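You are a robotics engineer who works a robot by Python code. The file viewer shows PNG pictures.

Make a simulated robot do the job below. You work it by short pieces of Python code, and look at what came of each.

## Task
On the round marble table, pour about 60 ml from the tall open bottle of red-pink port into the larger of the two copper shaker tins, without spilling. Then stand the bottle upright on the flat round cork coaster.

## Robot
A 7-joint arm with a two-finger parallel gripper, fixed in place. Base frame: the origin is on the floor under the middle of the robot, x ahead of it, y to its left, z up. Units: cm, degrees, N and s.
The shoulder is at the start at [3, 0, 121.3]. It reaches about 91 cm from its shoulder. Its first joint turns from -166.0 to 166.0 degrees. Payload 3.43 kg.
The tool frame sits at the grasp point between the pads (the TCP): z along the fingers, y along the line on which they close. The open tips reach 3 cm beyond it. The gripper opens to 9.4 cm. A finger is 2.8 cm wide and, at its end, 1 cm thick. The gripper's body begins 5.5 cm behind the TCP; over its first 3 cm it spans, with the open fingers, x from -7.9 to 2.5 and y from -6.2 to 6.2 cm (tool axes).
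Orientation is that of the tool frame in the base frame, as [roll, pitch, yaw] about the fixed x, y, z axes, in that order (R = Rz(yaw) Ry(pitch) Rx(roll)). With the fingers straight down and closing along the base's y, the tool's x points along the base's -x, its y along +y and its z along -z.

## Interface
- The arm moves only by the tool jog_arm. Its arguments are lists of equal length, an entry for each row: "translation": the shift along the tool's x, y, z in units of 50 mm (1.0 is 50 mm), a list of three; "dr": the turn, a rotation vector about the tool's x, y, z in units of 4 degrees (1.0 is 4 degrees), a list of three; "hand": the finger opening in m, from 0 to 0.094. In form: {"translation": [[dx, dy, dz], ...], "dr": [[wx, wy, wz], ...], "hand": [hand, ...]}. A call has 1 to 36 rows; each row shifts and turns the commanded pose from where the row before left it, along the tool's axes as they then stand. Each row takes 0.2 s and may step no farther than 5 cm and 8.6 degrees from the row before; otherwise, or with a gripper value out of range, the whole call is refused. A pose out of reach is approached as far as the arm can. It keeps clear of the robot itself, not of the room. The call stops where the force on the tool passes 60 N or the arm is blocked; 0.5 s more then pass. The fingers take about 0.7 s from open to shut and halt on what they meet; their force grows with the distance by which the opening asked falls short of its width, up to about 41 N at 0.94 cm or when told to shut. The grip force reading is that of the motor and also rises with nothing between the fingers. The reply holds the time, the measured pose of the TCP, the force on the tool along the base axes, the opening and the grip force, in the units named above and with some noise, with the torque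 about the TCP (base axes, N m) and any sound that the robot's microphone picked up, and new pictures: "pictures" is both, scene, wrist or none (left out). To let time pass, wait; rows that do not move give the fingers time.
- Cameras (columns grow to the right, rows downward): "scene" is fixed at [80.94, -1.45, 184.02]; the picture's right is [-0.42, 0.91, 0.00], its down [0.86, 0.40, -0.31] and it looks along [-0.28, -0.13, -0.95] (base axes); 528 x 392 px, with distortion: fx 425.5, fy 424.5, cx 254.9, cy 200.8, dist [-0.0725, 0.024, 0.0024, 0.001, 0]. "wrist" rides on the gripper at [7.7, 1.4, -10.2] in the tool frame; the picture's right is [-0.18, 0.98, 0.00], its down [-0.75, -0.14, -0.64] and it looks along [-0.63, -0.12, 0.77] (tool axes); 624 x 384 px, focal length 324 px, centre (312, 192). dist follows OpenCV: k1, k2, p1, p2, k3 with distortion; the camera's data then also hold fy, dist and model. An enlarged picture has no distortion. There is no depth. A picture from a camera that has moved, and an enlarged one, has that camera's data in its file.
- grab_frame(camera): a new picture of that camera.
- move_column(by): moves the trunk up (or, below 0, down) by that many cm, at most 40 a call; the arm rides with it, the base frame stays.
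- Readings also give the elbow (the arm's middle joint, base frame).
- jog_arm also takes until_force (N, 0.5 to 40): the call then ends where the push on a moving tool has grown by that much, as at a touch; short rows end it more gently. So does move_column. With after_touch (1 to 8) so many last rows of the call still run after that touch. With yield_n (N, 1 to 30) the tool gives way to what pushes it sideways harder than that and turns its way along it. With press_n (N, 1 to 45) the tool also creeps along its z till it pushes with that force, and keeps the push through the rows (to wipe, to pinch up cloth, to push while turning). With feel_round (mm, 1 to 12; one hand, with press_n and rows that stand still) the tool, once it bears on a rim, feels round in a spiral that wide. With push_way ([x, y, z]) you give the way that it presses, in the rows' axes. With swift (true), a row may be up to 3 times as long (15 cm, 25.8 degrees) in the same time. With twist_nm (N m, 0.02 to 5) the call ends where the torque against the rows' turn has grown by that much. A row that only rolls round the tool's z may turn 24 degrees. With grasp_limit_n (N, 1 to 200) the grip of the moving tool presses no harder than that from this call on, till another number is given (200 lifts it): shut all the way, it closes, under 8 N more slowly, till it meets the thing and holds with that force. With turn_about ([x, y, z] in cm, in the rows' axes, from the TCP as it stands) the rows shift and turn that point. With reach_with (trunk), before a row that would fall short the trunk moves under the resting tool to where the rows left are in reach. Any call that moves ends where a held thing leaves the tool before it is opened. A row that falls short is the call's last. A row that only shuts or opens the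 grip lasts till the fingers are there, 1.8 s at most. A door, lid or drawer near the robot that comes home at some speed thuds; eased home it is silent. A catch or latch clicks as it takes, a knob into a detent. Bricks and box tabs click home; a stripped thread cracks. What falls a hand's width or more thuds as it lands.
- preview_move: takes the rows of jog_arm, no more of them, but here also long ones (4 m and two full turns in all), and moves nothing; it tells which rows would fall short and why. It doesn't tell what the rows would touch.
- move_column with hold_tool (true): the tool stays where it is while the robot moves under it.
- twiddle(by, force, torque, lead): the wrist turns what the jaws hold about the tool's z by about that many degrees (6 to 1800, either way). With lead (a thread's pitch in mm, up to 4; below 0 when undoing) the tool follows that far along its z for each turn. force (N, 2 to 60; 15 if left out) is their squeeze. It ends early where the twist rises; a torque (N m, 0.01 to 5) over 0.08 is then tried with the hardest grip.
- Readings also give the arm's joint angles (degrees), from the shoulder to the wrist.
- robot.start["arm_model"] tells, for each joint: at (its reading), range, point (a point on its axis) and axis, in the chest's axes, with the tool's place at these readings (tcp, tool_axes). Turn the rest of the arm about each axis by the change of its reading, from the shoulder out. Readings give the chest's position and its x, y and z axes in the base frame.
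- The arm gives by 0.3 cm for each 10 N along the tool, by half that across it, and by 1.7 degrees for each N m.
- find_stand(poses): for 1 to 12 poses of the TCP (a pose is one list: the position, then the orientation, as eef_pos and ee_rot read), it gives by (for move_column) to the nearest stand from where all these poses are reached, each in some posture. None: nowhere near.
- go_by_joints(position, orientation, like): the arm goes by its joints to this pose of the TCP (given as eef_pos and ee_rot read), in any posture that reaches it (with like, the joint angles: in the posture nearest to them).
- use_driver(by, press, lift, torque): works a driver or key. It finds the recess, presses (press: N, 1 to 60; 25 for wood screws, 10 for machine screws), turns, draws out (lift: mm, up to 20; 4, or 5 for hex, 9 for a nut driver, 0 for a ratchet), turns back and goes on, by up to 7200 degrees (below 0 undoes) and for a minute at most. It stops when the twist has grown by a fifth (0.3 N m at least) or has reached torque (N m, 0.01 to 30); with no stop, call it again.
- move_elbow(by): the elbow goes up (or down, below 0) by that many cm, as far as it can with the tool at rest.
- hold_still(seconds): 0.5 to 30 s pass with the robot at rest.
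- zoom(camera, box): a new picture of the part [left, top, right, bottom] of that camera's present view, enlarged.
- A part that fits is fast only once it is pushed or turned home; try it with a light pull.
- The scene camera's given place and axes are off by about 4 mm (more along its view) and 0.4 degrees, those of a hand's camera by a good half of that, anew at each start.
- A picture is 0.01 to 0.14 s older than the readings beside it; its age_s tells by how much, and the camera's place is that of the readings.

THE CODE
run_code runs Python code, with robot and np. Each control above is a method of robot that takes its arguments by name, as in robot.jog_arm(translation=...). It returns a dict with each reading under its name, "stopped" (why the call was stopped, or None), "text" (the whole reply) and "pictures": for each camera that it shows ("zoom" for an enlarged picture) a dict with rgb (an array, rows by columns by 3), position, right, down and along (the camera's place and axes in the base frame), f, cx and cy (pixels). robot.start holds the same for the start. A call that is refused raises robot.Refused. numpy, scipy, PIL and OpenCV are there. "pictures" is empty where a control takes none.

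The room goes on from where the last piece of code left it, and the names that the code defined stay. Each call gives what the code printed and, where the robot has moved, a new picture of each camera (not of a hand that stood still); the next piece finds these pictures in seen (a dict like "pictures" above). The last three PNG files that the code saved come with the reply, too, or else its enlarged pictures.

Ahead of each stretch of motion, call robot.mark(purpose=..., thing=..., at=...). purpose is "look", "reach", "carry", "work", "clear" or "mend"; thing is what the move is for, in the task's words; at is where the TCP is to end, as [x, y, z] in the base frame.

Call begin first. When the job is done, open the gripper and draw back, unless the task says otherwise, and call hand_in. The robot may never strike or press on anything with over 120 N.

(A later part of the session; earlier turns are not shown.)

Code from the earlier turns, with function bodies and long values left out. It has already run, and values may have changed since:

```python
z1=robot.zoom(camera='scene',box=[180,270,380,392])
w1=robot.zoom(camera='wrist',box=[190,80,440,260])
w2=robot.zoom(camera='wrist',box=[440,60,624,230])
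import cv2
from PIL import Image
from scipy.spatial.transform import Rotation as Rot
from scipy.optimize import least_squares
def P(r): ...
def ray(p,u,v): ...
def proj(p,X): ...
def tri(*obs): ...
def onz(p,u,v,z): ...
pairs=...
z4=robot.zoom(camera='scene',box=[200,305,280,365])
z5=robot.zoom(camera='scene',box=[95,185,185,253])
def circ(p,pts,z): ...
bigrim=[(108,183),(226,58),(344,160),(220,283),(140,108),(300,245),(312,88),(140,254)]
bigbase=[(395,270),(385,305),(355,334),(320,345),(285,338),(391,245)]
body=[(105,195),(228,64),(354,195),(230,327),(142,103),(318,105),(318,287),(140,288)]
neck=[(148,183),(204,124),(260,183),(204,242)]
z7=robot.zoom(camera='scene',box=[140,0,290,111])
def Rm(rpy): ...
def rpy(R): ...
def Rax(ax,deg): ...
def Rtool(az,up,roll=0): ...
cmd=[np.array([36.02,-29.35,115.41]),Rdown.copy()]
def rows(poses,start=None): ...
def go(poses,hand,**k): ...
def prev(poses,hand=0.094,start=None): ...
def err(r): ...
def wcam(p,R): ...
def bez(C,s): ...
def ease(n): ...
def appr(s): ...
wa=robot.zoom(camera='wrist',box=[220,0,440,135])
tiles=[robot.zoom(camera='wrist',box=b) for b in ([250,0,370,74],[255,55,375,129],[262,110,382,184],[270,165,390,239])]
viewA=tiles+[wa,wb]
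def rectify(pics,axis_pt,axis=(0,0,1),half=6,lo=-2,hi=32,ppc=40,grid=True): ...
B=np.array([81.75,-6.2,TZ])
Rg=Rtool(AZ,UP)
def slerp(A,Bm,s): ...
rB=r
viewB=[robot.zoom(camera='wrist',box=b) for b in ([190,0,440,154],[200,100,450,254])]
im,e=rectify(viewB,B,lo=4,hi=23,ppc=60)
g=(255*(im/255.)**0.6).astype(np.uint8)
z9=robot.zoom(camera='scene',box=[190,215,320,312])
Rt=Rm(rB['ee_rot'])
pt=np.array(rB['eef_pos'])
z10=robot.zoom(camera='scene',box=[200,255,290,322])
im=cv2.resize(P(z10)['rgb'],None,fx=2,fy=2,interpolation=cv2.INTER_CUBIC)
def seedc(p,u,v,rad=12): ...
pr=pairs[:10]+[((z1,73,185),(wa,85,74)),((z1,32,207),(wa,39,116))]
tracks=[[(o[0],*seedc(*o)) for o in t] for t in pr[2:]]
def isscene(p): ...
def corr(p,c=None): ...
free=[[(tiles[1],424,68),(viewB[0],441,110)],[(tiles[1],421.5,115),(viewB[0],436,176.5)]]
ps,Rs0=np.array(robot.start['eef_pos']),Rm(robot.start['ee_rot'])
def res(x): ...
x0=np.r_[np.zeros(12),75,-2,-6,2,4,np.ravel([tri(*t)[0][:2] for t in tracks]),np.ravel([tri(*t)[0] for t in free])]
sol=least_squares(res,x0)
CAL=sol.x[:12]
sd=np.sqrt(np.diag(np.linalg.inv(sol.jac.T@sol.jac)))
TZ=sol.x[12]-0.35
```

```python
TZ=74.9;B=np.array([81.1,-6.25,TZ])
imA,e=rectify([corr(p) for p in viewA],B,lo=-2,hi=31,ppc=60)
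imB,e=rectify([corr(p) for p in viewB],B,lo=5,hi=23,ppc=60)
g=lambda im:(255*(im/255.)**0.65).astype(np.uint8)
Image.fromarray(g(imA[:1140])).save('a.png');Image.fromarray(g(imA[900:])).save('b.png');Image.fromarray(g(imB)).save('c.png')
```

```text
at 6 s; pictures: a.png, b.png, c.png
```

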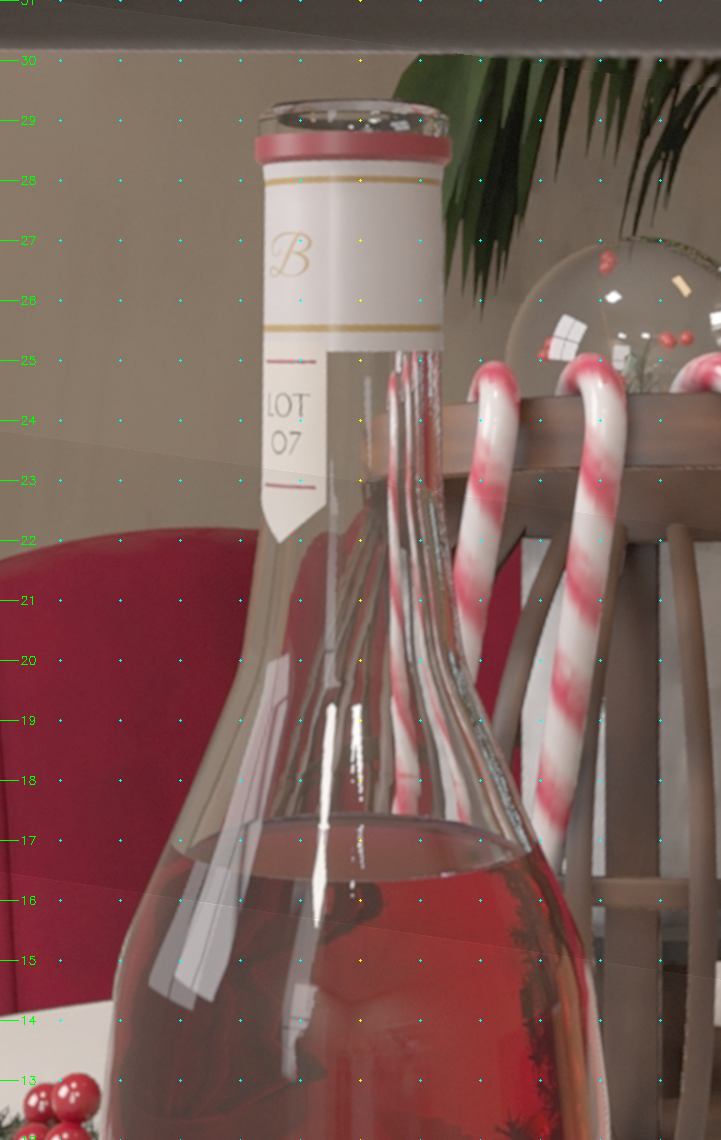

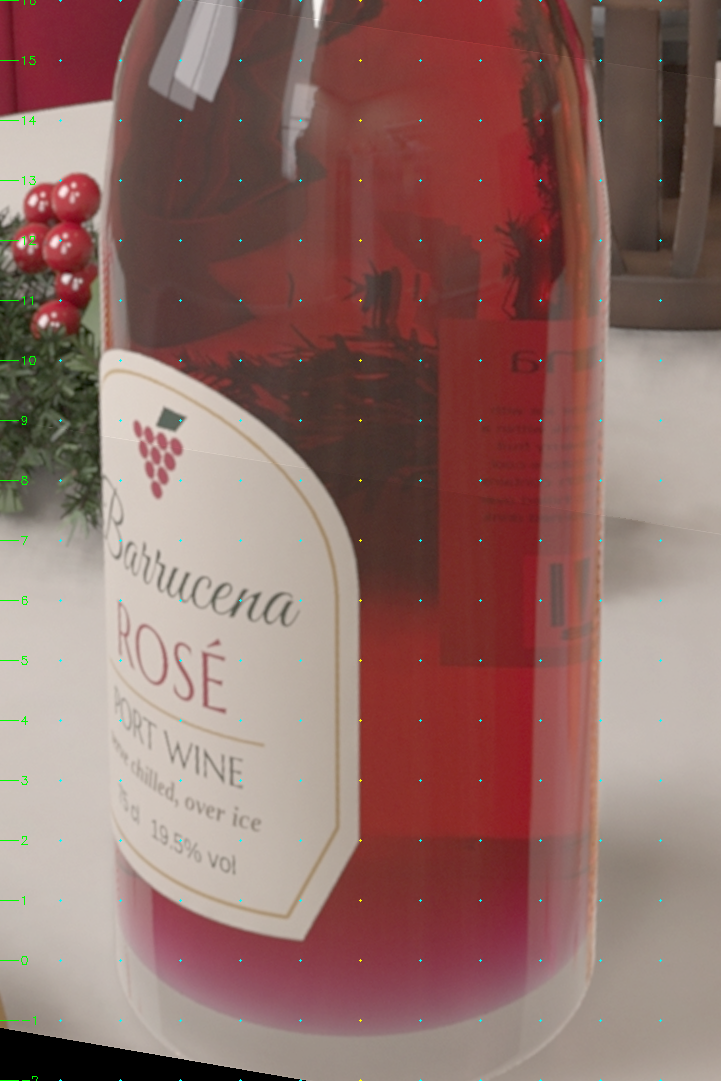

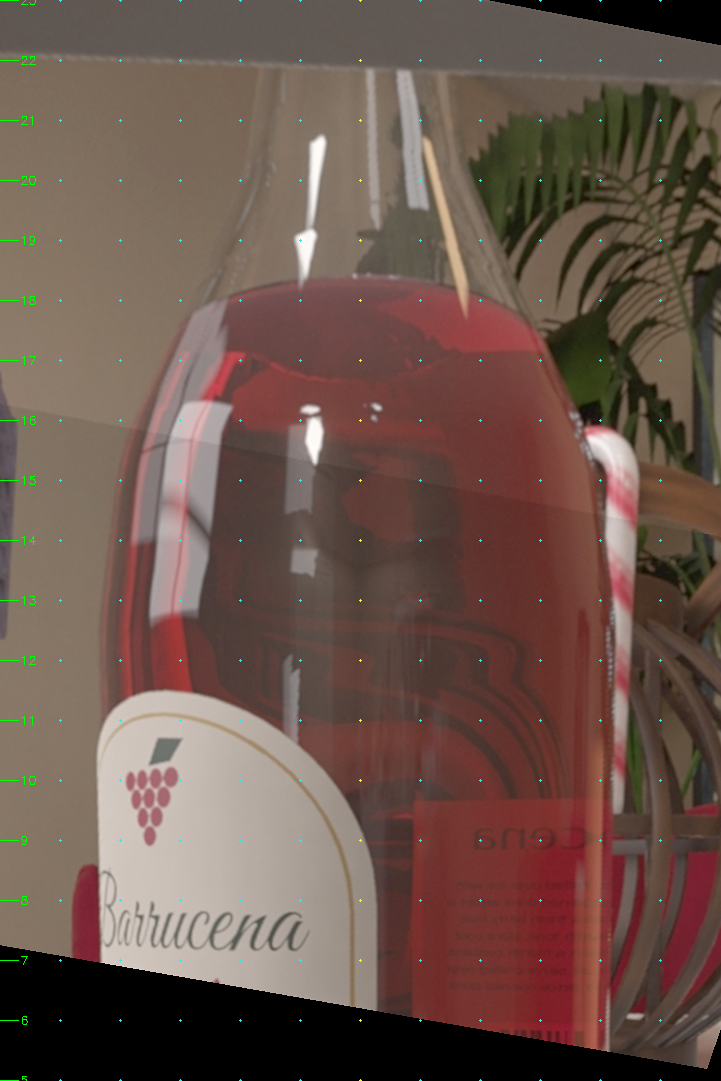

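```python
h0=robot.hold_still(seconds=2);print(h0['text'])
B=np.array([81.1,-6.17,TZ]);HG=10.7;G=B+[0,0,HG]
robot.mark(purpose='reach',thing='tall open bottle of red-pink port',at=G.tolist())
p0=cmd[0].copy();tgt=G-np.array([0.1,-0.05,0.05])
path=[(bez([p0,tgt-7.5*Rg[:,2],tgt],s),Rg) for s in ease(8)]
r=go(path,0.094,until_force=6);print(r['text'],err(r))
```

```text
time_s: 8.5
eef_pos: [72.81, -8.02, 88.25]
ee_rot: [-179.6, 75.9, -168.3]
wrist_force: [-0.3, 0.0, -0.1]
mean force: [0.1, -0.18, 0.05]
wrist_torque: [0.01, 0.0, 0.02]
grip_width: 9.39
grip_force: 0.1
joint angles: [54.4, 111.3, 70.6, 79.1, -36.8, -21.3, -65.6]
elbow: [25.44, -25.16, 106.98]
trunk travel left (down, up): [-22.2, 36.8]
chest position: [0.05, -0.01, 121.3]
chest axes: [[1.0, 0.0, -0.0003], [0.0, 1.0, 0.0001], [0.0003, -0.0001, 1.0]]
time_s: 12.8
eef_pos: [81.08, -6.1, 85.55]
ee_rot: [-179.6, 75.9, -168.2]
wrist_force: [0.3, -0.6, 0.3]
wrist_torque: [-0.01, 0.02, -0.03]
grip_width: 9.39
grip_force: 0.1
joint angles: [34.1, 109.7, 66.9, 49.2, -63.9, -17.6, -24.1]
elbow: [32.69, -16.34, 107.64]
joints allow a turn about the tool's z of: [210.0, -240.0]
trunk travel left (down, up): [-22.2, 36.8]
chest position: [-0.06, 0.0, 121.16]
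chest axes: [[1.0, 0.0, -0.0004], [0.0, 1.0, 0.0], [0.0004, 0.0, 1.0]] (array([ 0.08,  0.02, -0.  ]), array([-0.11,  0.08,  0.41]))
at 13 s; pictures: scene, wrist
```

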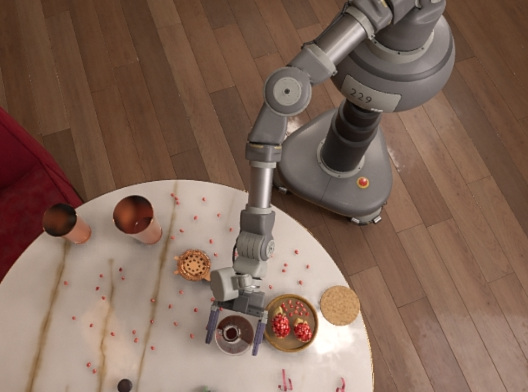

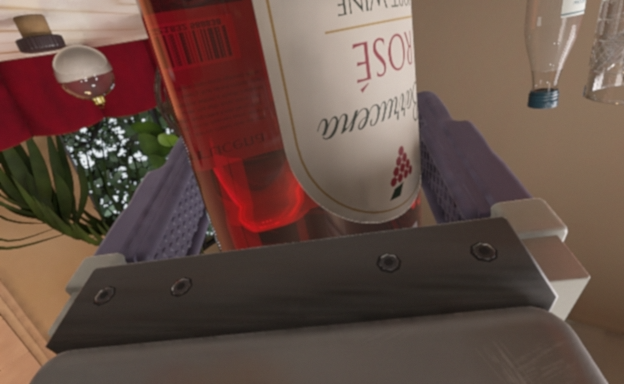

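```python
zg0=robot.zoom(camera='scene',box=[190,295,280,362])
r=go([(cmd[0],cmd[1])],0.0);rG=r;print(r['text'],err(r))
zg1=robot.zoom(camera='scene',box=[190,295,280,362])
wG=robot.grab_frame(camera='wrist')['pictures']['wrist']
```

```text
time_s: 13.9
eef_pos: [81.03, -5.98, 85.65]
ee_rot: [-178.9, 76.2, -167.6]
wrist_force: [1.3, 1.9, 2.3]
mean force: [0.79, 1.35, 0.46]
wrist_torque: [-0.24, -0.14, 0.01]
grip_width: 8.53
grip_force: 41.1
joint angles: [34.1, 109.6, 66.8, 49.4, -63.2, -17.8, -24.8]
elbow: [32.88, -16.16, 107.8]
joints allow a turn about the tool's z of: [210.0, -240.0]
trunk travel left (down, up): [-22.2, 36.8]
chest position: [-0.06, 0.02, 121.16]
chest axes: [[1.0, 0.0001, -0.0003], [-0.0001, 1.0, -0.0002], [0.0003, 0.0002, 1.0]] (array([0.03, 0.14, 0.1 ]), array([-0.22, -0.25,  0.33]))
at 14 s; pictures: scene, wrist, 033_zoom.png, 035_zoom.png
```

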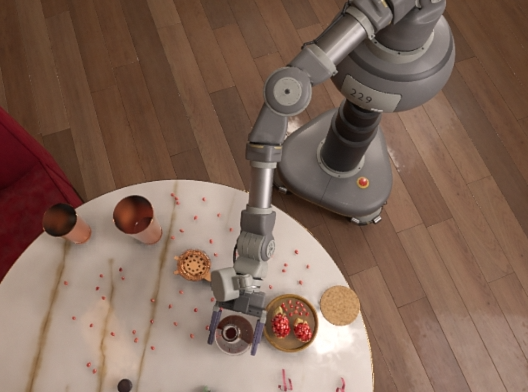

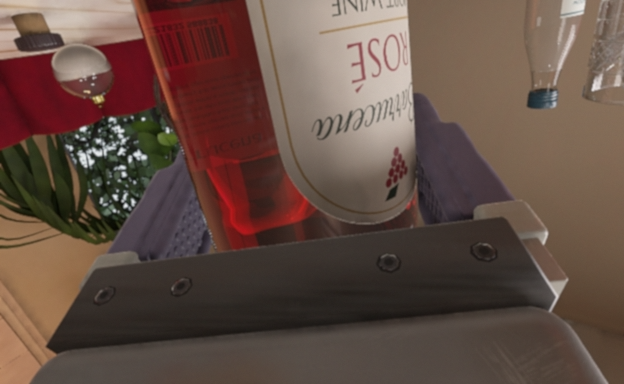

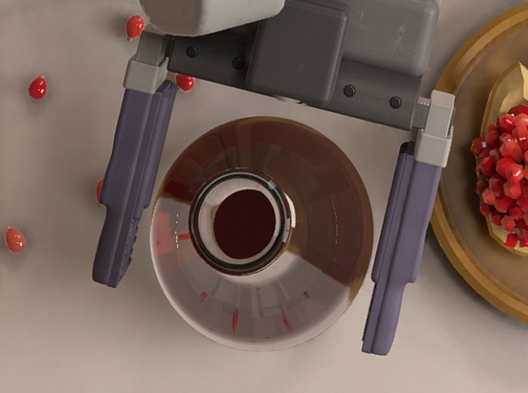

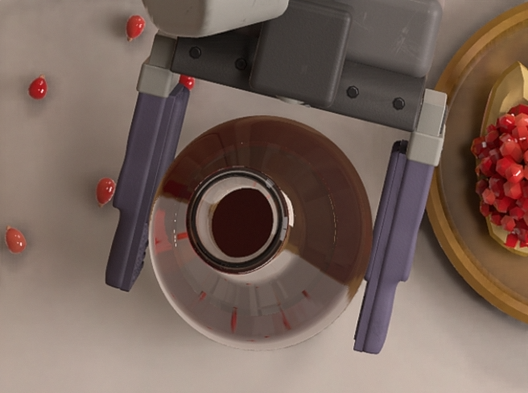

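```python
def intool(p,pos,R):
    p=corr(p);p['position']=R.T@(p['position']-pos)
    for k in('right','down','along'): p[k]=R.T@p[k]
    return p
c7,c9=intool(z7,ps,Rs0),intool(z9,pt,Rt)
for a,b in (((337,291),(508,132)),((295,180),(352,209)),((297,47),(300,105)),((160,105),(300,105)),((270,395),(450,330)),((520,325),(545,337))):
    print(a,b,tri((c7,a[0]/2,a[1]/2),(c9,b[0]/2,b[1]/2)))
# visual hull of the side box
from matplotlib.path import Path
```

```text
(337, 291) (508, 132) (array([ -8.34,  -0.5 , -14.56]), [0.04224046745227296, 0.04224046745227076])
(295, 180) (352, 209) (array([ -3.93,  -4.43, -11.64]), [0.022639701245995153, 0.022639701245995084])
(297, 47) (300, 105) (array([ -1.68,  -6.  , -13.64]), [0.7678553643934939, 0.7678553643935015])
(160, 105) (300, 105) (array([ -5.22,  -6.54, -14.17]), [0.3203652679309072, 0.32036526793091125])
(270, 395) (450, 330) (array([-8.91, -1.75, -9.9 ]), [1.0720333822235872, 1.072033382223585])
(520, 325) (545, 337) (array([-3.96,  1.42, -9.5 ]), [0.04327258331876159, 0.043272583318759314])
Traceback (most recent call last):
  File "code16", line 10, in <module>
    from matplotlib.path import Path
ModuleNotFoundError: No module named 'matplotlib'
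at 14 s; pictures: none, as the robot has not moved
```

```python
def inpoly(poly,uv):
    m=np.zeros((800,1100),np.uint8);cv2.fillPoly(m,[np.array(poly,np.int32)],1)
    u=np.clip(uv[:,0].astype(int),0,1099);v=np.clip(uv[:,1].astype(int),0,799);return m[v,u]>0
gx=np.stack(np.meshgrid(np.arange(-20,0,.4),np.arange(-12,6,.4),np.arange(-22,0,.4)),-1).reshape(-1,3)
ok=inpoly([(297,45),(160,103),(153,205),(180,280),(270,398),(335,380),(400,200),(325,70)],proj(c7,gx)*2)&inpoly([(240,125),(300,102),(410,87),(440,130),(466,260),(462,325),(305,360),(270,340),(232,210)],proj(c9,gx)*2)
hull=gx[ok];print(hull.min(0),hull.max(0))
ph=np.array([0,1,6,10,12,13,14,15,16,17,18,19,20,21,22,23,29.2])
pr_=np.array([3.9,4.0,4.15,4.2,4.17,4.1,4.0,3.82,3.5,3.05,2.55,2.1,1.8,1.66,1.56,1.49,1.49])*1.01
def mkvox(wall=0.3,bot=1.15):
    d=0.1;a=np.arange(-4.3,4.3,d)+d/2;hh=np.arange(bot,29.2,d)+d/2
    A,H=np.meshgrid(a,hh);ri=np.interp(H,ph,pr_)-wall
    W=2*np.sqrt(np.clip(ri**2-A**2,0,None))*d*d
    m=W>0;return A[m],H[m],W[m],pr_[-1]-wall
vox=mkvox()
def kept(th,head=0,vox=vox):
    A,H,W,rl=vox;t=np.radians(th);z=H*np.cos(t)-A*np.sin(t);zl=29.2*np.cos(t)-rl*np.sin(t)+head
    return (W*np.clip((zl-z)/0.1+.5,0,1)).sum()
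V0=(vox[2]*np.clip((16.85-vox[1])/.1+.5,0,1)).sum();print(V0,vox[2].sum())
for th in range(60,86): print(th,[round(V0-kept(th,h),1) for h in (0,.2,.4,.6,.8,1.0)])
```

```text
[-10.4  -7.6 -14.8] [-0.4 -1.2 -7.6]
706.9849555709989 798.3750350557052
60 [np.float64(-81.6), np.float64(-83.4), np.float64(-85.1), np.float64(-86.6), np.float64(-87.9), np.float64(-89.0)]
61 [np.float64(-81.2), np.float64(-83.1), np.float64(-84.8), np.float64(-86.4), np.float64(-87.7), np.float64(-88.9)]
62 [np.float64(-80.8), np.float64(-82.7), np.float64(-84.5), np.float64(-86.1), np.float64(-87.5), np.float64(-88.7)]
63 [np.float64(-80.4), np.float64(-82.3), np.float64(-84.2), np.float64(-85.9), np.float64(-87.3), np.float64(-88.6)]
64 [np.float64(-79.9), np.float64(-81.9), np.float64(-83.9), np.float64(-85.6), np.float64(-87.1), np.float64(-88.4)]
65 [np.float64(-79.4), np.float64(-81.5), np.float64(-83.5), np.float64(-85.3), np.float64(-86.9), np.float64(-88.2)]
66 [np.float64(-78.8), np.float64(-81.0), np.float64(-83.1), np.float64(-85.0), np.float64(-86.6), np.float64(-88.0)]
67 [np.float64(-78.2), np.float64(-80.5), np.float64(-82.7), np.float64(-84.6), np.float64(-86.3), np.float64(-87.8)]
68 [np.float64(-77.5), np.float64(-79.9), np.float64(-82.2), np.float64(-84.2), np.float64(-86.1), np.float64(-87.6)]
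69 [np.float64(-76.8), np.float64(-79.3), np.float64(-81.7), np.float64(-83.8), np.float64(-85.7), np.float64(-87.4)]
70 [np.float64(-76.0), np.float64(-78.7), np.float64(-81.1), np.float64(-83.4), np.float64(-85.4), np.float64(-87.1)]
71 [np.float64(-75.2), np.float64(-77.9), np.float64(-80.5), np.float64(-82.9), np.float64(-85.0), np.float64(-86.8)]
72 [np.float64(-73.8), np.float64(-77.1), np.float64(-79.9), np.float64(-82.4), np.float64(-84.6), np.float64(-86.5)]
73 [np.float64(-70.1), np.float64(-75.5), np.float64(-79.1), np.float64(-81.8), np.float64(-84.1), np.float64(-86.1)]
74 [np.float64(-63.6), np.float64(-71.4), np.float64(-77.1), np.float64(-81.0), np.float64(-83.6), np.float64(-85.7)]
75 [np.float64(-54.0), np.float64(-64.3), np.float64(-72.5), np.float64(-78.6), np.float64(-82.8), np.float64(-85.3)]
76 [np.float64(-41.3), np.float64(-53.9), np.float64(-64.8), np.float64(-73.4), np.float64(-79.8), np.float64(-84.3)]
77 [np.float64(-25.2), np.float64(-40.1), np.float64(-53.5), np.float64(-65.0), np.float64(-74.0), np.float64(-80.7)]
78 [np.float64(-4.9), np.float64(-22.4), np.float64(-38.4), np.float64(-52.7), np.float64(-64.7), np.float64(-74.1)]
79 [np.float64(20.1), np.float64(-0.2), np.float64(-18.9), np.float64(-36.0), np.float64(-51.1), np.float64(-63.8)]
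80 [np.float64(50.9), np.float64(27.6), np.float64(5.7), np.float64(-14.5), np.float64(-32.7), np.float64(-48.7)]
81 [np.float64(87.5), np.float64(61.6), np.float64(36.6), np.float64(13.1), np.float64(-8.6), np.float64(-28.2)]
82 [np.float64(127.7), np.float64(100.2), np.float64(73.3), np.float64(47.2), np.float64(22.3), np.float64(-1.0)]
83 [np.float64(170.3), np.float64(141.8), np.float64(113.5), np.float64(85.7), np.float64(58.8), np.float64(33.0)]
84 [np.float64(214.6), np.float64(185.4), np.float64(156.1), np.float64(127.2), np.float64(98.8), np.float64(71.2)]
85 [np.float64(259.9), np.float64(230.3), np.float64(200.5), np.float64(170.7), np.float64(141.3), np.float64(112.4)]
at 14 s; pictures: none, as the robot has not moved
```

```python
RG=Rm(rG['ee_rot']);pG=np.array(rG['eef_pos'])
nk=[(186,221),(237,169),(288,221),(237,274)]
print('neck',circ(corr(zg1),nk,104.1),'body',circ(corr(zg1),[(149,233),(260,116),(373,235),(260,351)],85.5))
bT=RG.T@np.array([0,0,1.])          # bottle axis in tool frame
baseT=RG.T@(np.array([81.0,-6.08,TZ])-pG);mouthT=baseT+29.2*bT
print(bT,baseT,mouthT)
TIN=np.array([67.05,-38.35]);RIM=91.6
def pourpose(th,phi,lip):
    ax=np.array([np.cos(np.radians(phi)),np.sin(np.radians(phi)),0]);dv=np.array([ax[1],-ax[0],0])
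    Q=Rax(ax,th);R=Q@RG
    return np.array(lip)-R@mouthT-Q@dv*1.4,R
def ring(c,a,r,n=60):
    a=np.array(a,float);e1=np.cross(a,[1,0.01,0]);e1/=np.linalg.norm(e1);e2=np.cross(a,e1);t=np.linspace(0,2*np.pi,n)[:,None]
    return np.array(c)+r*(np.cos(t)*e1+np.sin(t)*e2)
def draw(im,p,X,col,s=1): cv2.polylines(im,[(proj(p,X)*s*16+ (s-1)*8).astype(np.int32)],False,col,1,cv2.LINE_AA,4)
def lipat(phi,back,side,up):
    ax=np.array([np.cos(np.radians(phi)),np.sin(np.radians(phi))]);dv=np.array([ax[1],-ax[0]])
    return np.r_[TIN-back*dv-side*ax,RIM+up]
ims=[]
for phi,side in((11,0.5),(20,0.5),(28,0.5),(35,0.3)):
    im=P(z5)['rgb'].copy();c=corr(z5);p,R=pourpose(81,phi,lipat(phi,1.3,side,2.3))
    for h in np.arange(15.2,29.3,1): draw(im,c,ring(p+R@(baseT+h*bT),R@bT,np.interp(h,ph,pr_)),(0,255,255))
    draw(im,c,ring([*TIN,RIM],[0,0,1],4.6),(0,255,0));draw(im,c,ring([*TIN,TZ+.4],[0,0,1],3.1),(255,255,0));draw(im,c,ring([*TIN,TZ+2.3],[0,0,1],3.25),(255,255,255))
    ims.append(im);print(phi,p,rpy(R))
Image.fromarray(np.vstack([np.hstack(ims[:2]),np.hstack(ims[2:])])).save('a.png')
```

```text
neck (array([80.91, -6.1 ,  1.58]), np.float64(0.013825622542847693)) body (array([80.94, -6.21,  4.31]), np.float64(7.682951140708383e-05))
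[-0.97 -0.   -0.24] [10.45 -0.04  2.52] [-17.91  -0.18  -4.45]
11 [ 62.84 -19.04  92.49] [ 91.91   9.07 114.97]
20 [ 59.88 -19.94  92.48] [100.62   6.94 123.78]
28 [ 57.4  -21.11  92.47] [108.34   5.08 131.34]
35 [ 55.54 -22.3   92.46] [115.1    3.52 137.75]
at 14 s; pictures: a.png
```

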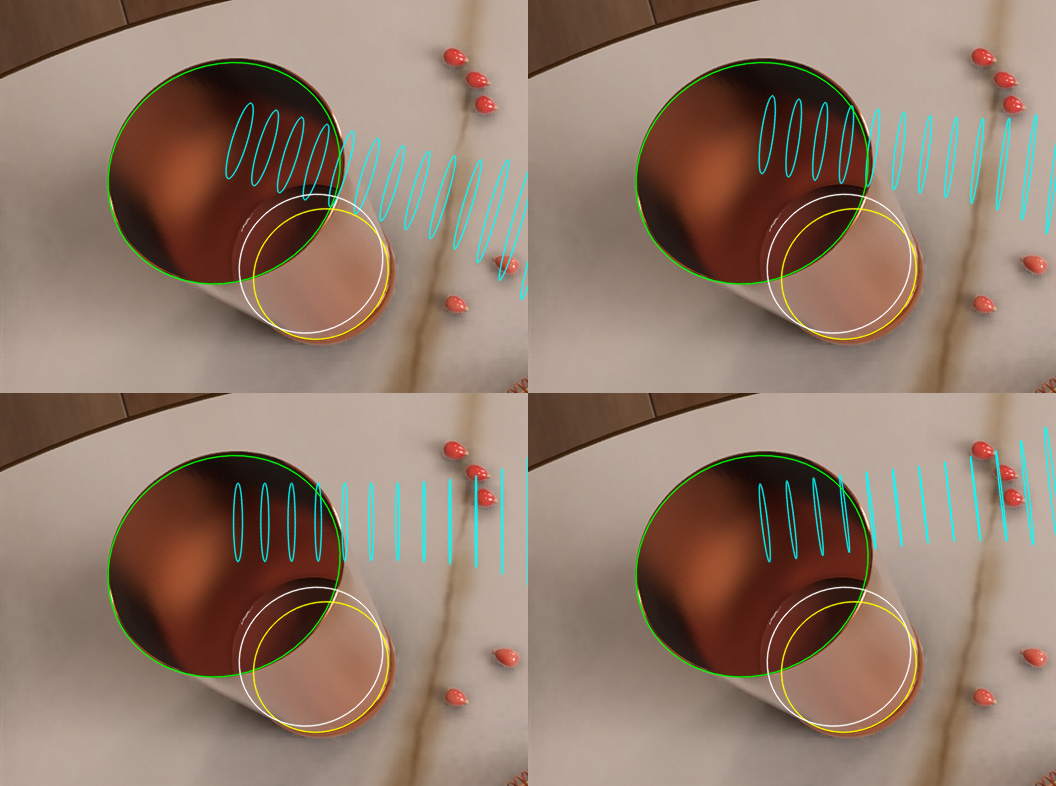

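```python
TB=[102,188,186,250]
def shot(n=1,box=TB,cam='scene'):
    ps_=[P(robot.zoom(camera=cam,box=box)) for _ in range(n)]
    p=dict(ps_[0]);p['rgb']=np.mean([q['rgb'] for q in ps_],0).round().astype(np.uint8);return p
t0=shot(3);print(t0['f'])
big=cv2.resize(g(t0['rgb'][20:380,50:400]),None,fx=3,fy=3,interpolation=cv2.INTER_CUBIC);Image.fromarray(big).save('a.png')
im,e=rectify([corr(w1)],[*TIN,TZ],lo=-5,hi=20,ppc=40);im2,e=rectify([corr(t0)],[*TIN,TZ],lo=-5,hi=20,ppc=40)
Image.fromarray(g(np.hstack([im,im2]))).save('b.png')
```

```text
2626.7
at 14 s; pictures: a.png, b.png
```

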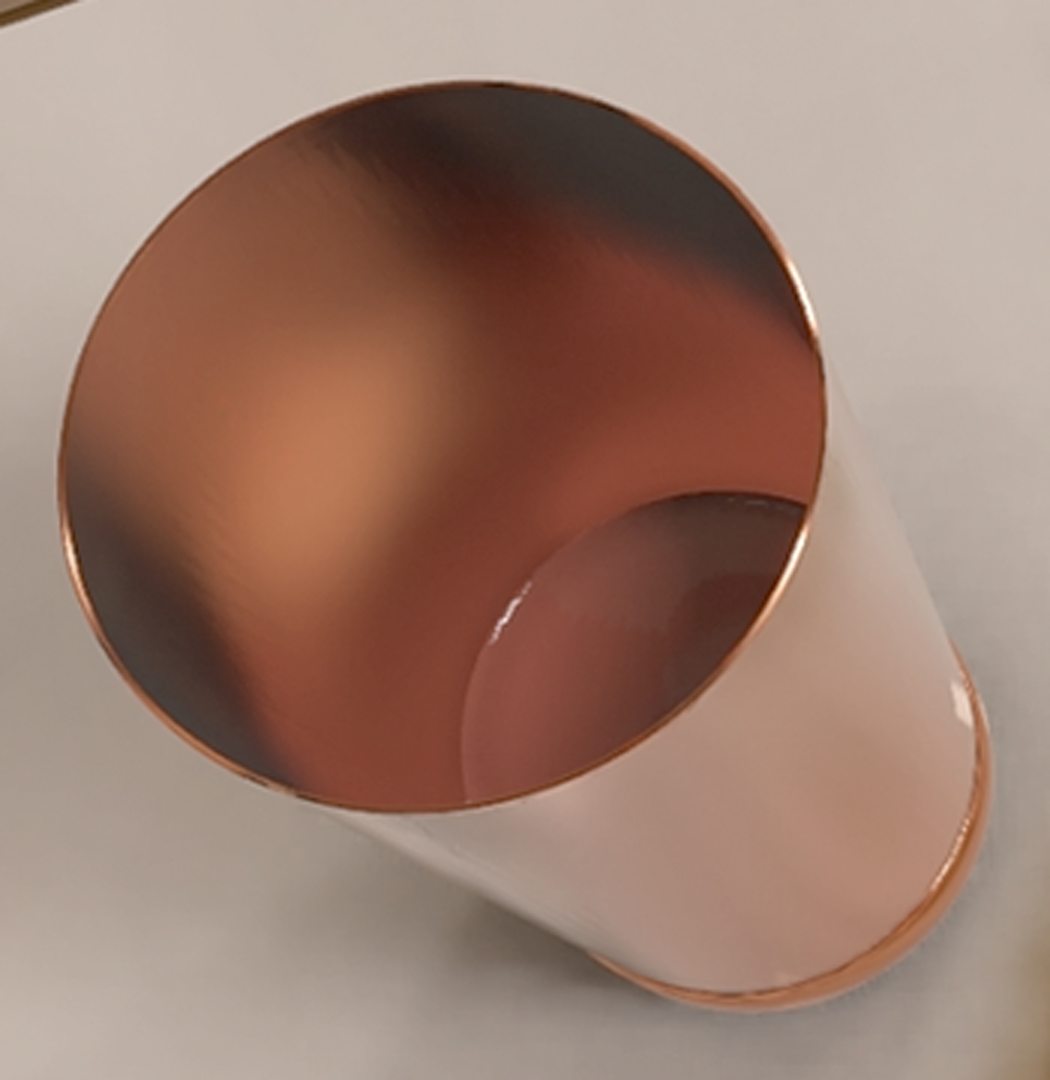

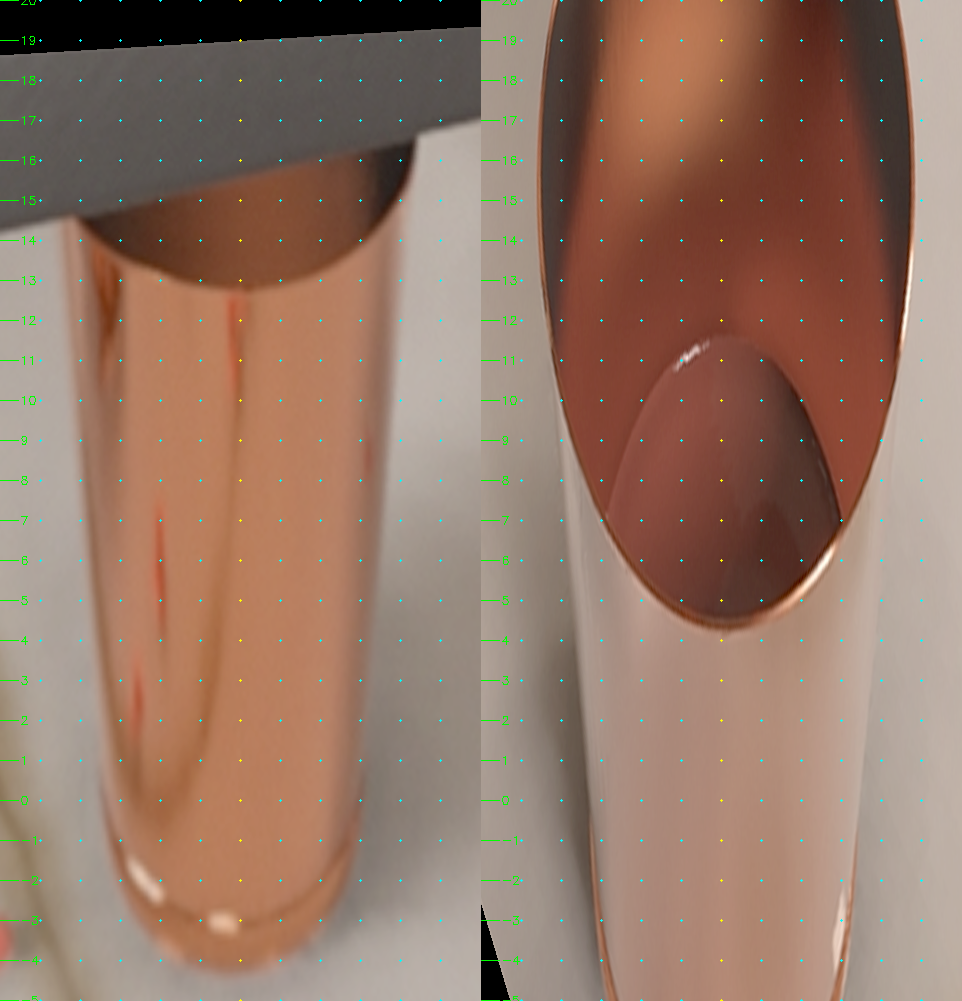

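```python
f3=lambda L:[((u-1)/3+50,(v-1)/3+20) for u,v in L]
rim=f3([(58,475),(480,80),(826,400),(415,813),(170,213),(700,153),(730,668),(150,712),(300,120),(600,772),(807,530)])
arc=f3([(466,800),(462,740),(470,685),(492,630),(540,565),(600,520),(660,496),(720,490),(770,494),(803,504)])
cap=f3([(600,957),(660,984),(740,995),(820,982),(880,950),(935,888),(970,810),(979,745),(968,685)])
c0=corr(t0)
print(circ(c0,rim,RIM),circ(c0,cap,TZ+.8))
for h in (2,2.5,3,3.5,4): print(h,circ(c0,arc,TZ+h))
TC=circ(c0,rim,RIM)[0][:2]
rin=lambda h:3.09+0.0845*h
vol=lambda h:np.pi*(rin(h)**3)/(3*0.0845)
def level(p,lo=2,hi=7,show=False):
    c=corr(p);a=cv2.GaussianBlur(c['rgb'].astype(np.float32),(0,0),0.7)
    az0=np.arctan2(*(TC-c['position'][:2])[::-1]);an=az0+np.radians(np.linspace(-52,52,80));hs=np.arange(lo,hi,0.02)
    A,H=np.meshgrid(an,hs);X=np.stack([TC[0]+rin(H)*np.cos(A),TC[1]+rin(H)*np.sin(A),TZ+H],-1)
    uv=proj(c,X.reshape(-1,3)).reshape(A.shape+(2,)).astype(np.float32)
    s=cv2.remap(a,uv[...,0],uv[...,1],cv2.INTER_LINEAR)
    d=np.linalg.norm((s[8:]-s[:-8]).reshape(len(hs)-8,10,8,3).mean(2),axis=-1);sc=np.minimum(d,14).mean(1)
    i=np.argmax(sc);j=slice(max(i-6,0),i+7);w=np.clip(sc[j]-0.6*sc[i],0,None)
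    return float((hs[4:-4][j]*w).sum()/w.sum()),float(sc[i])
L0=level(t0)[0];print(level(t0),level(P(z5)),[ (h,round(vol(L0+h)-vol(L0),1)) for h in (1.5,1.6,1.7)])
PHI=20
def lipof(p,R,th,phi=PHI):
    ax=np.array([np.cos(np.radians(phi)),np.sin(np.radians(phi)),0]);dv=np.array([ax[1],-ax[0],0])
    return p+R@mouthT+Rax(ax,th)@dv*1.4
def pp(th):
    k=max(0,76-th)
    return pourpose(th,PHI,lipat(PHI,1.3+0.02*k,0.1,2.3+0.12*k))
for th in (40,50,60,70,76,81): 
    p,R=pp(th);print(th,p,'base',p+R@baseT)
```

```text
(array([ 66.95, -38.31,   4.7 ]), np.float64(0.04354877234350596)) (array([ 67.02, -38.29,   3.26]), np.float64(0.04150835287964849))
2 (array([ 66.81, -38.79,   3.41]), np.float64(0.029555909959343207))
2.5 (array([ 66.88, -38.61,   3.39]), np.float64(0.029418109315984875))
3 (array([ 66.94, -38.44,   3.38]), np.float64(0.029280308721337356))
3.5 (array([ 67.  , -38.26,   3.36]), np.float64(0.029142508122876887))
4 (array([ 67.07, -38.09,   3.34]), np.float64(0.029004707545873476))
(3.327225539464929, 12.6204252243042) (3.317112228509687, 12.448565483093262) [(1.5, 55.6), (1.6, 59.4), (1.7, 63.3)]
40 [ 61.88 -24.25  85.04] base [ 59.48 -17.84  76.75]
50 [ 61.23 -22.48  86.3 ] base [ 58.38 -14.81  79.32]
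60 [ 60.74 -21.13  87.88] base [ 57.51 -12.44  82.43]
70 [ 60.43 -20.26  89.7 ] base [ 56.92 -10.82  85.95]
76 [ 60.32 -19.98  90.88] base [ 56.71 -10.22  88.19]
81 [ 60.26 -19.8   92.48] base [56.57 -9.86 90.71]
at 14 s; pictures: none, as the robot has not moved
```

```python
TIN=np.array([67.0,-38.3])
def pp(th):
    k=81-th
    return pourpose(th,PHI,lipat(PHI,1.3+0.03*k,0.1,2.4+0.22*k))
def sm(x): x=np.clip(x,0,1);return x*x*(3-2*x)
p0,Rc0=cmd[0].copy(),cmd[1].copy()
TH0=68;pE,RE=pp(TH0)
C3=[p0,p0+[0,0,10],[68,-13,94],pE]
N=28;ts=np.arange(1,N+1)/N
carry=[(bez(C3,sm(t)),slerp(Rc0,RE,sm((t-0.2)/0.8))) for t in ts]
def clear(p,R):
    X=np.vstack([ring(p+R@(baseT+h*bT),R@bT,np.interp(h,ph,pr_),24) for h in np.arange(0,29.3,0.73)])
    d=np.linalg.norm(X[:,:2]-TIN,axis=1)
    return X[:,2].min()-TZ,np.hypot(d-4.7,np.clip(X[:,2]-RIM,0,None)).min()
for p,R in carry[::3]+[pp(t) for t in (75,78,82)]: print(p,round(np.degrees(np.arccos((R@bT)[2])),1),np.round(clear(p,R),1))
CO=np.array([63.5,14.25,TZ+0.5])
print(prev(carry+[pp(75),pp(83),pp(68),(CO+[0,0,HG+5],RG),(CO+[0,0,HG],RG)],0.0))
```

```text
[81.   -6.12 85.66] 0.3 [-0.  26.1]
[80.88 -6.18 87.11] 0.3 [ 1.4 25.9]
[80.12 -6.6  89.43] 1.1 [ 3.7 25.3]
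[78.14 -7.71 91.61] 7.1 [ 5.5 23.5]
[74.86 -9.64 92.97] 17.6 [ 6.6 20.5]
[ 70.75 -12.23  93.32] 30.5 [ 7.1 16.7]
[ 66.62 -15.06  92.93] 44.0 [ 7.5 12.6]
[ 63.25 -17.62  92.21] 56.0 [8.  8.2]
[ 61.1  -19.44  91.58] 64.7 [8.4 4.9]
[ 60.35 -20.13  91.32] 68.0 [8.7 3.7]
[ 60.23 -19.81  91.98] 75.0 [10.4  2.7]
[ 60.21 -19.76  92.28] 78.0 [11.2  2.2]
[ 60.21 -19.76  92.68] 82.0 [12.3  1.6]
every row is in reach
at 14 s; pictures: scene, wrist
```

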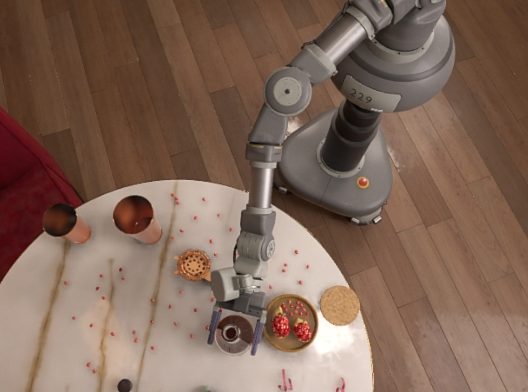

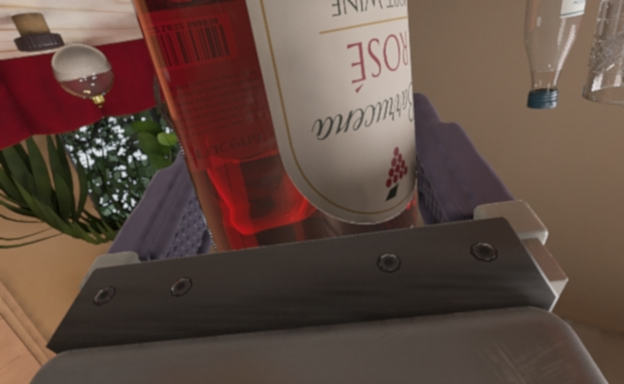

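```python
robot.mark(purpose='carry',thing='bottle of port, to the larger copper shaker tin',at=pE.tolist())
r=go(carry,0.0);rC=r;print(r['text'],err(r))
def tilt(r): return np.degrees(np.arccos((Rm(r['ee_rot'])@bT)[2]))
print(tilt(r))
zc=robot.zoom(camera='scene',box=[105,150,295,291])
im=cv2.resize(P(zc)['rgb'],None,fx=2,fy=2,interpolation=cv2.INTER_CUBIC);p,R=np.array(r['eef_pos']),Rm(r['ee_rot'])
for h in (0,6,12,16,20,25.15,29.2): draw(im,corr(zc),ring(p+R@(baseT+h*bT),R@bT,np.interp(h,ph,pr_)),(0,255,255),2)
Image.fromarray(im).save('a.png')
```

```text
time_s: 20.5
eef_pos: [60.43, -20.19, 91.42]
ee_rot: [104.2, 19.6, 124.6]
wrist_force: [0.6, -0.4, -11.9]
wrist_torque: [-0.18, -0.05, 0.01]
grip_width: 8.53
grip_force: 41.2
joint angles: [83.0, 114.3, 76.8, 86.9, -26.6, 19.6, -22.8]
elbow: [10.5, -32.17, 105.51]
joints allow a turn about the tool's z of: [260.0, -160.0]
trunk travel left (down, up): [-22.2, 36.8]
chest position: [0.09, -0.0, 121.27]
chest axes: [[1.0, 0.0, -0.001], [0.0, 1.0, 0.0005], [0.001, -0.0005, 1.0]] (array([ 0.08, -0.06,  0.1 ]), array([-0.22,  0.22, -0.04]))
67.87058780508205
at 21 s; pictures: scene, wrist, a.png
```

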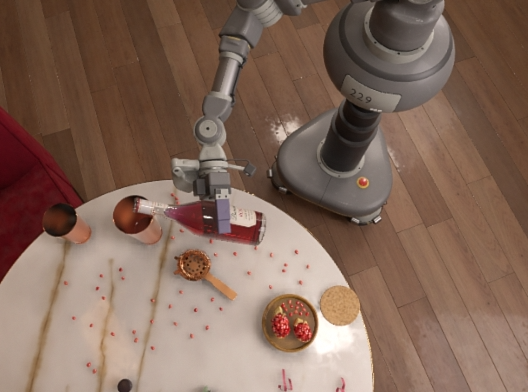

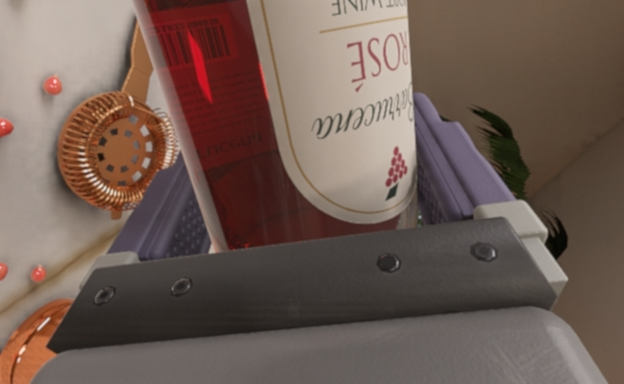

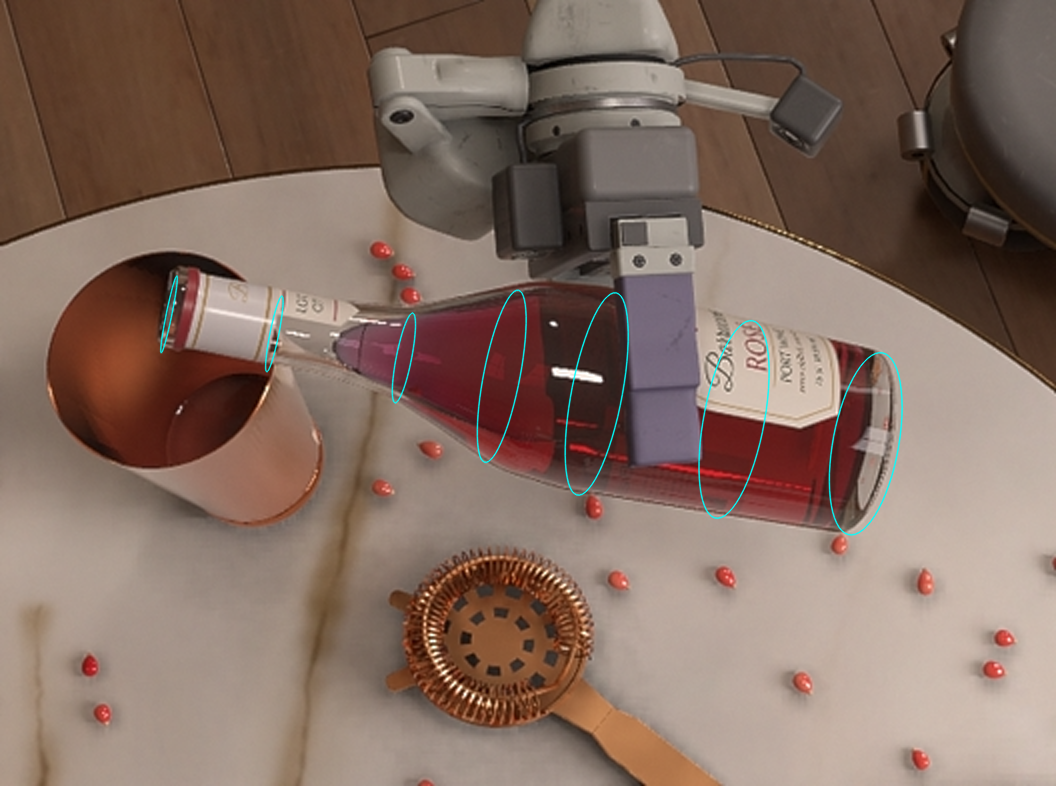

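```python
from scipy.optimize import brentq
hd=brentq(lambda h:kept(67.9,h)-V0,-6,2);print('model tongue tip',29.2+hd/np.cos(np.radians(67.9)))
hb=robot.hold_still(seconds=4);print(hb['mean force'],hb['wrist_torque'])
t1=shot();print(level(t1))
def pp2(th):
    p,R=pp(th);return p+np.array([0.25,0.09,0])*sm((th-68)/10),R
robot.mark(purpose='work',thing='pour about 60 ml of port into the larger copper shaker tin',at=pp2(81)[0].tolist())
TH=[68]
def tiltto(th,n):
    r=go([pp2(TH[0]+(th-TH[0])*s) for s in ease(n)],0.0);TH[0]=th;return r
import time
hist=[]
def gauge(r):
    t=time.time();p=shot();L,sc=level(p,lo=3);v=vol(L)-vol(L0);hist.append((r['time_s'],tilt(r),v,p))
    print(f"t={r['time_s']} tilt={tilt(r):.2f} level={L:.2f} score={sc:.1f} ml={v:.1f} F={r.get('mean force',r['wrist_force'])} dt={time.time()-t:.2f}");return v
r=tiltto(79,10);gauge(r)
Image.fromarray(cv2.resize(g(hist[-1][3]['rgb']),None,fx=2,fy=2,interpolation=cv2.INTER_CUBIC)).save('a.png')
```

```text
model tongue tip 22.456659216065354
[0.02, 0.07, -11.93] [-0.16, -0.1, -0.03]
(3.325191274333148, 12.709695816040039)
t=27.0 tilt=78.98 level=3.32 score=10.4 ml=-0.2 F=[-0.5, -0.5, -12.0] dt=3.31
at 27 s; pictures: scene, wrist, a.png
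```

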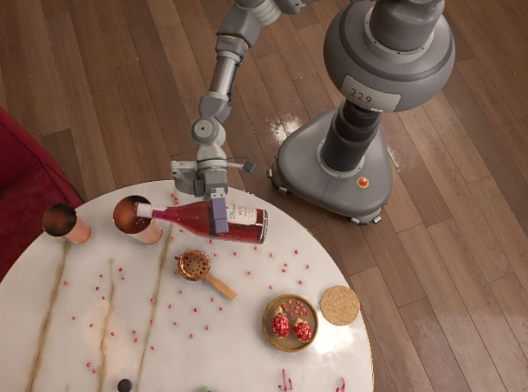

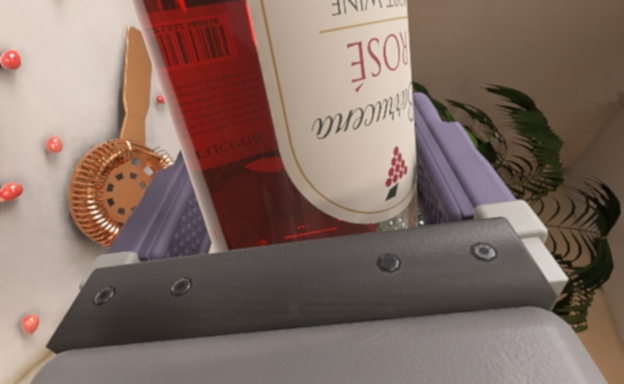

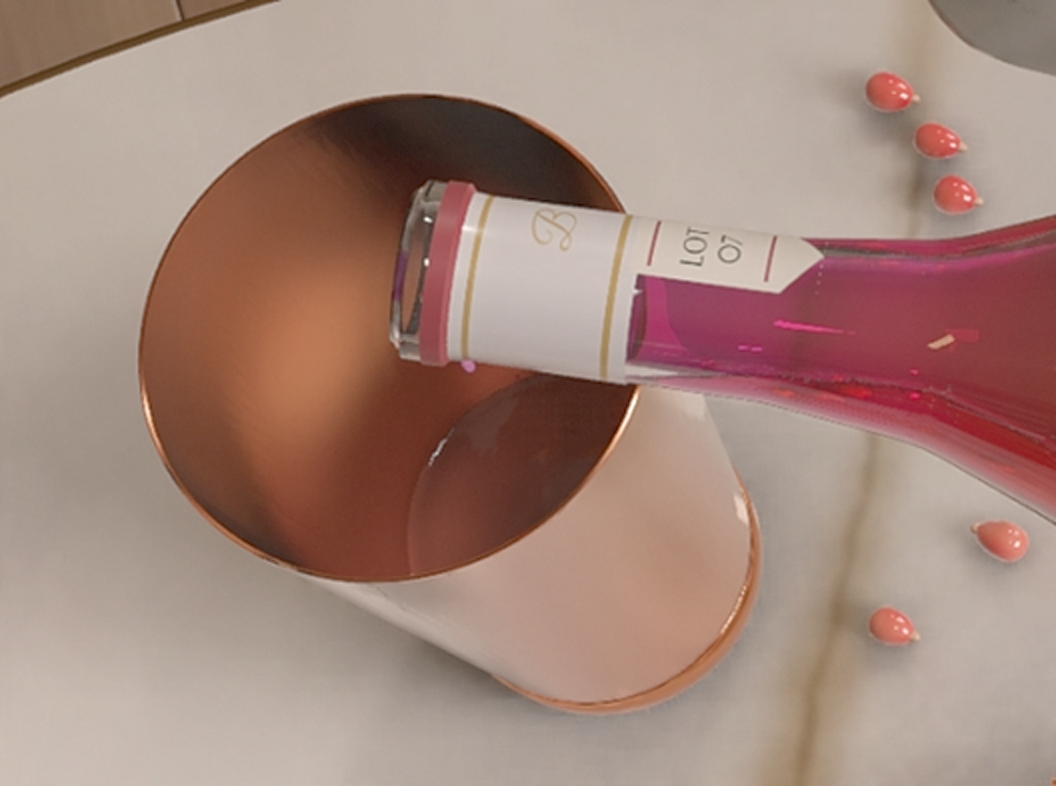

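```python
r=tiltto(80.7,3);v=gauge(r)
Image.fromarray(cv2.resize(g(hist[-1][3]['rgb']),None,fx=2,fy=2,interpolation=cv2.INTER_CUBIC)).save('a.png')
```

```text
t=31.1 tilt=80.65 level=3.26 score=12.4 ml=-2.5 F=[0.0, 0.2, -11.0] dt=4.46
at 31 s; pictures: scene, wrist, a.png
```

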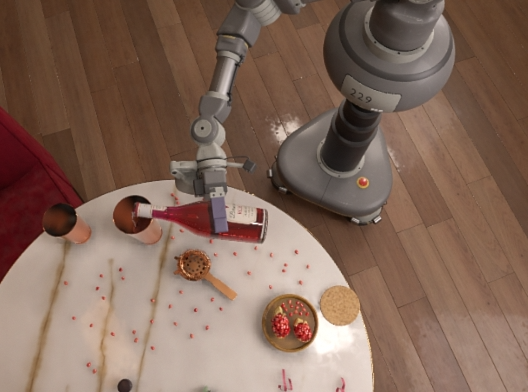

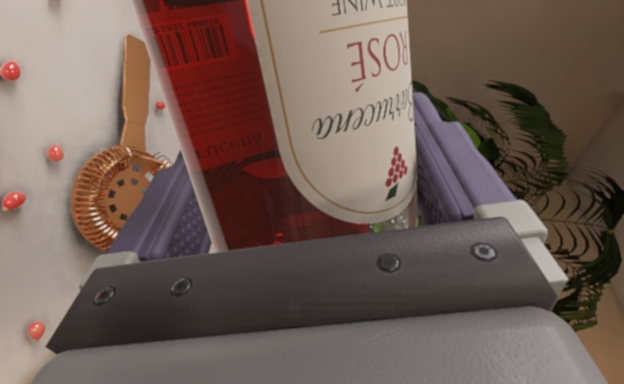

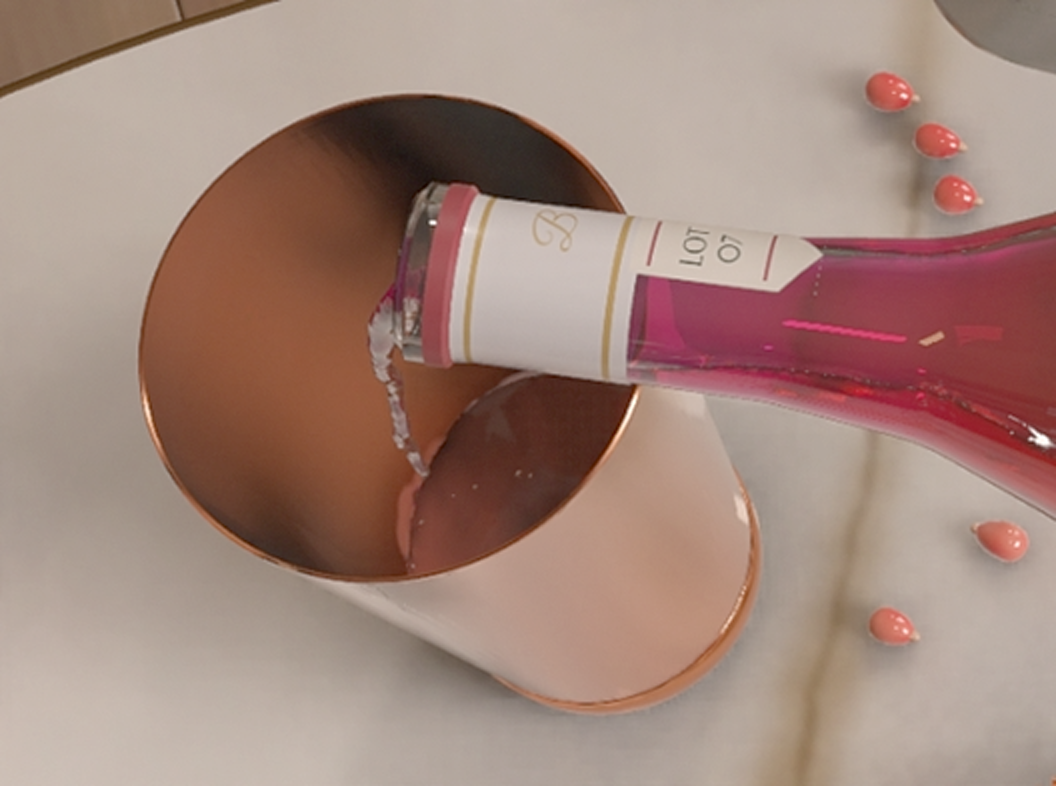

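```python
def show():
    p=hist[-1][3];im=cv2.resize(g(p['rgb']),None,fx=3,fy=3,interpolation=cv2.INTER_CUBIC)
    for dh,col in ((0,(255,255,0)),(1.61,(0,255,0))):
        for u,v in proj(corr(p),ring([*TC,TZ+L0+dh],[0,0,1],rin(L0+dh),40))*3+1: cv2.circle(im,(int(round(u)),int(round(v))),1,col,-1)
    Image.fromarray(im[120:1100,180:1250]).save('a.png')
r=robot.hold_still(seconds=0.5);v=gauge(r);show()
```

```text
t=34.6 tilt=80.65 level=4.19 score=10.8 ml=31.4 F=[0.02, -0.03, -11.76] dt=3.56
at 35 s; pictures: scene, wrist, a.png
```

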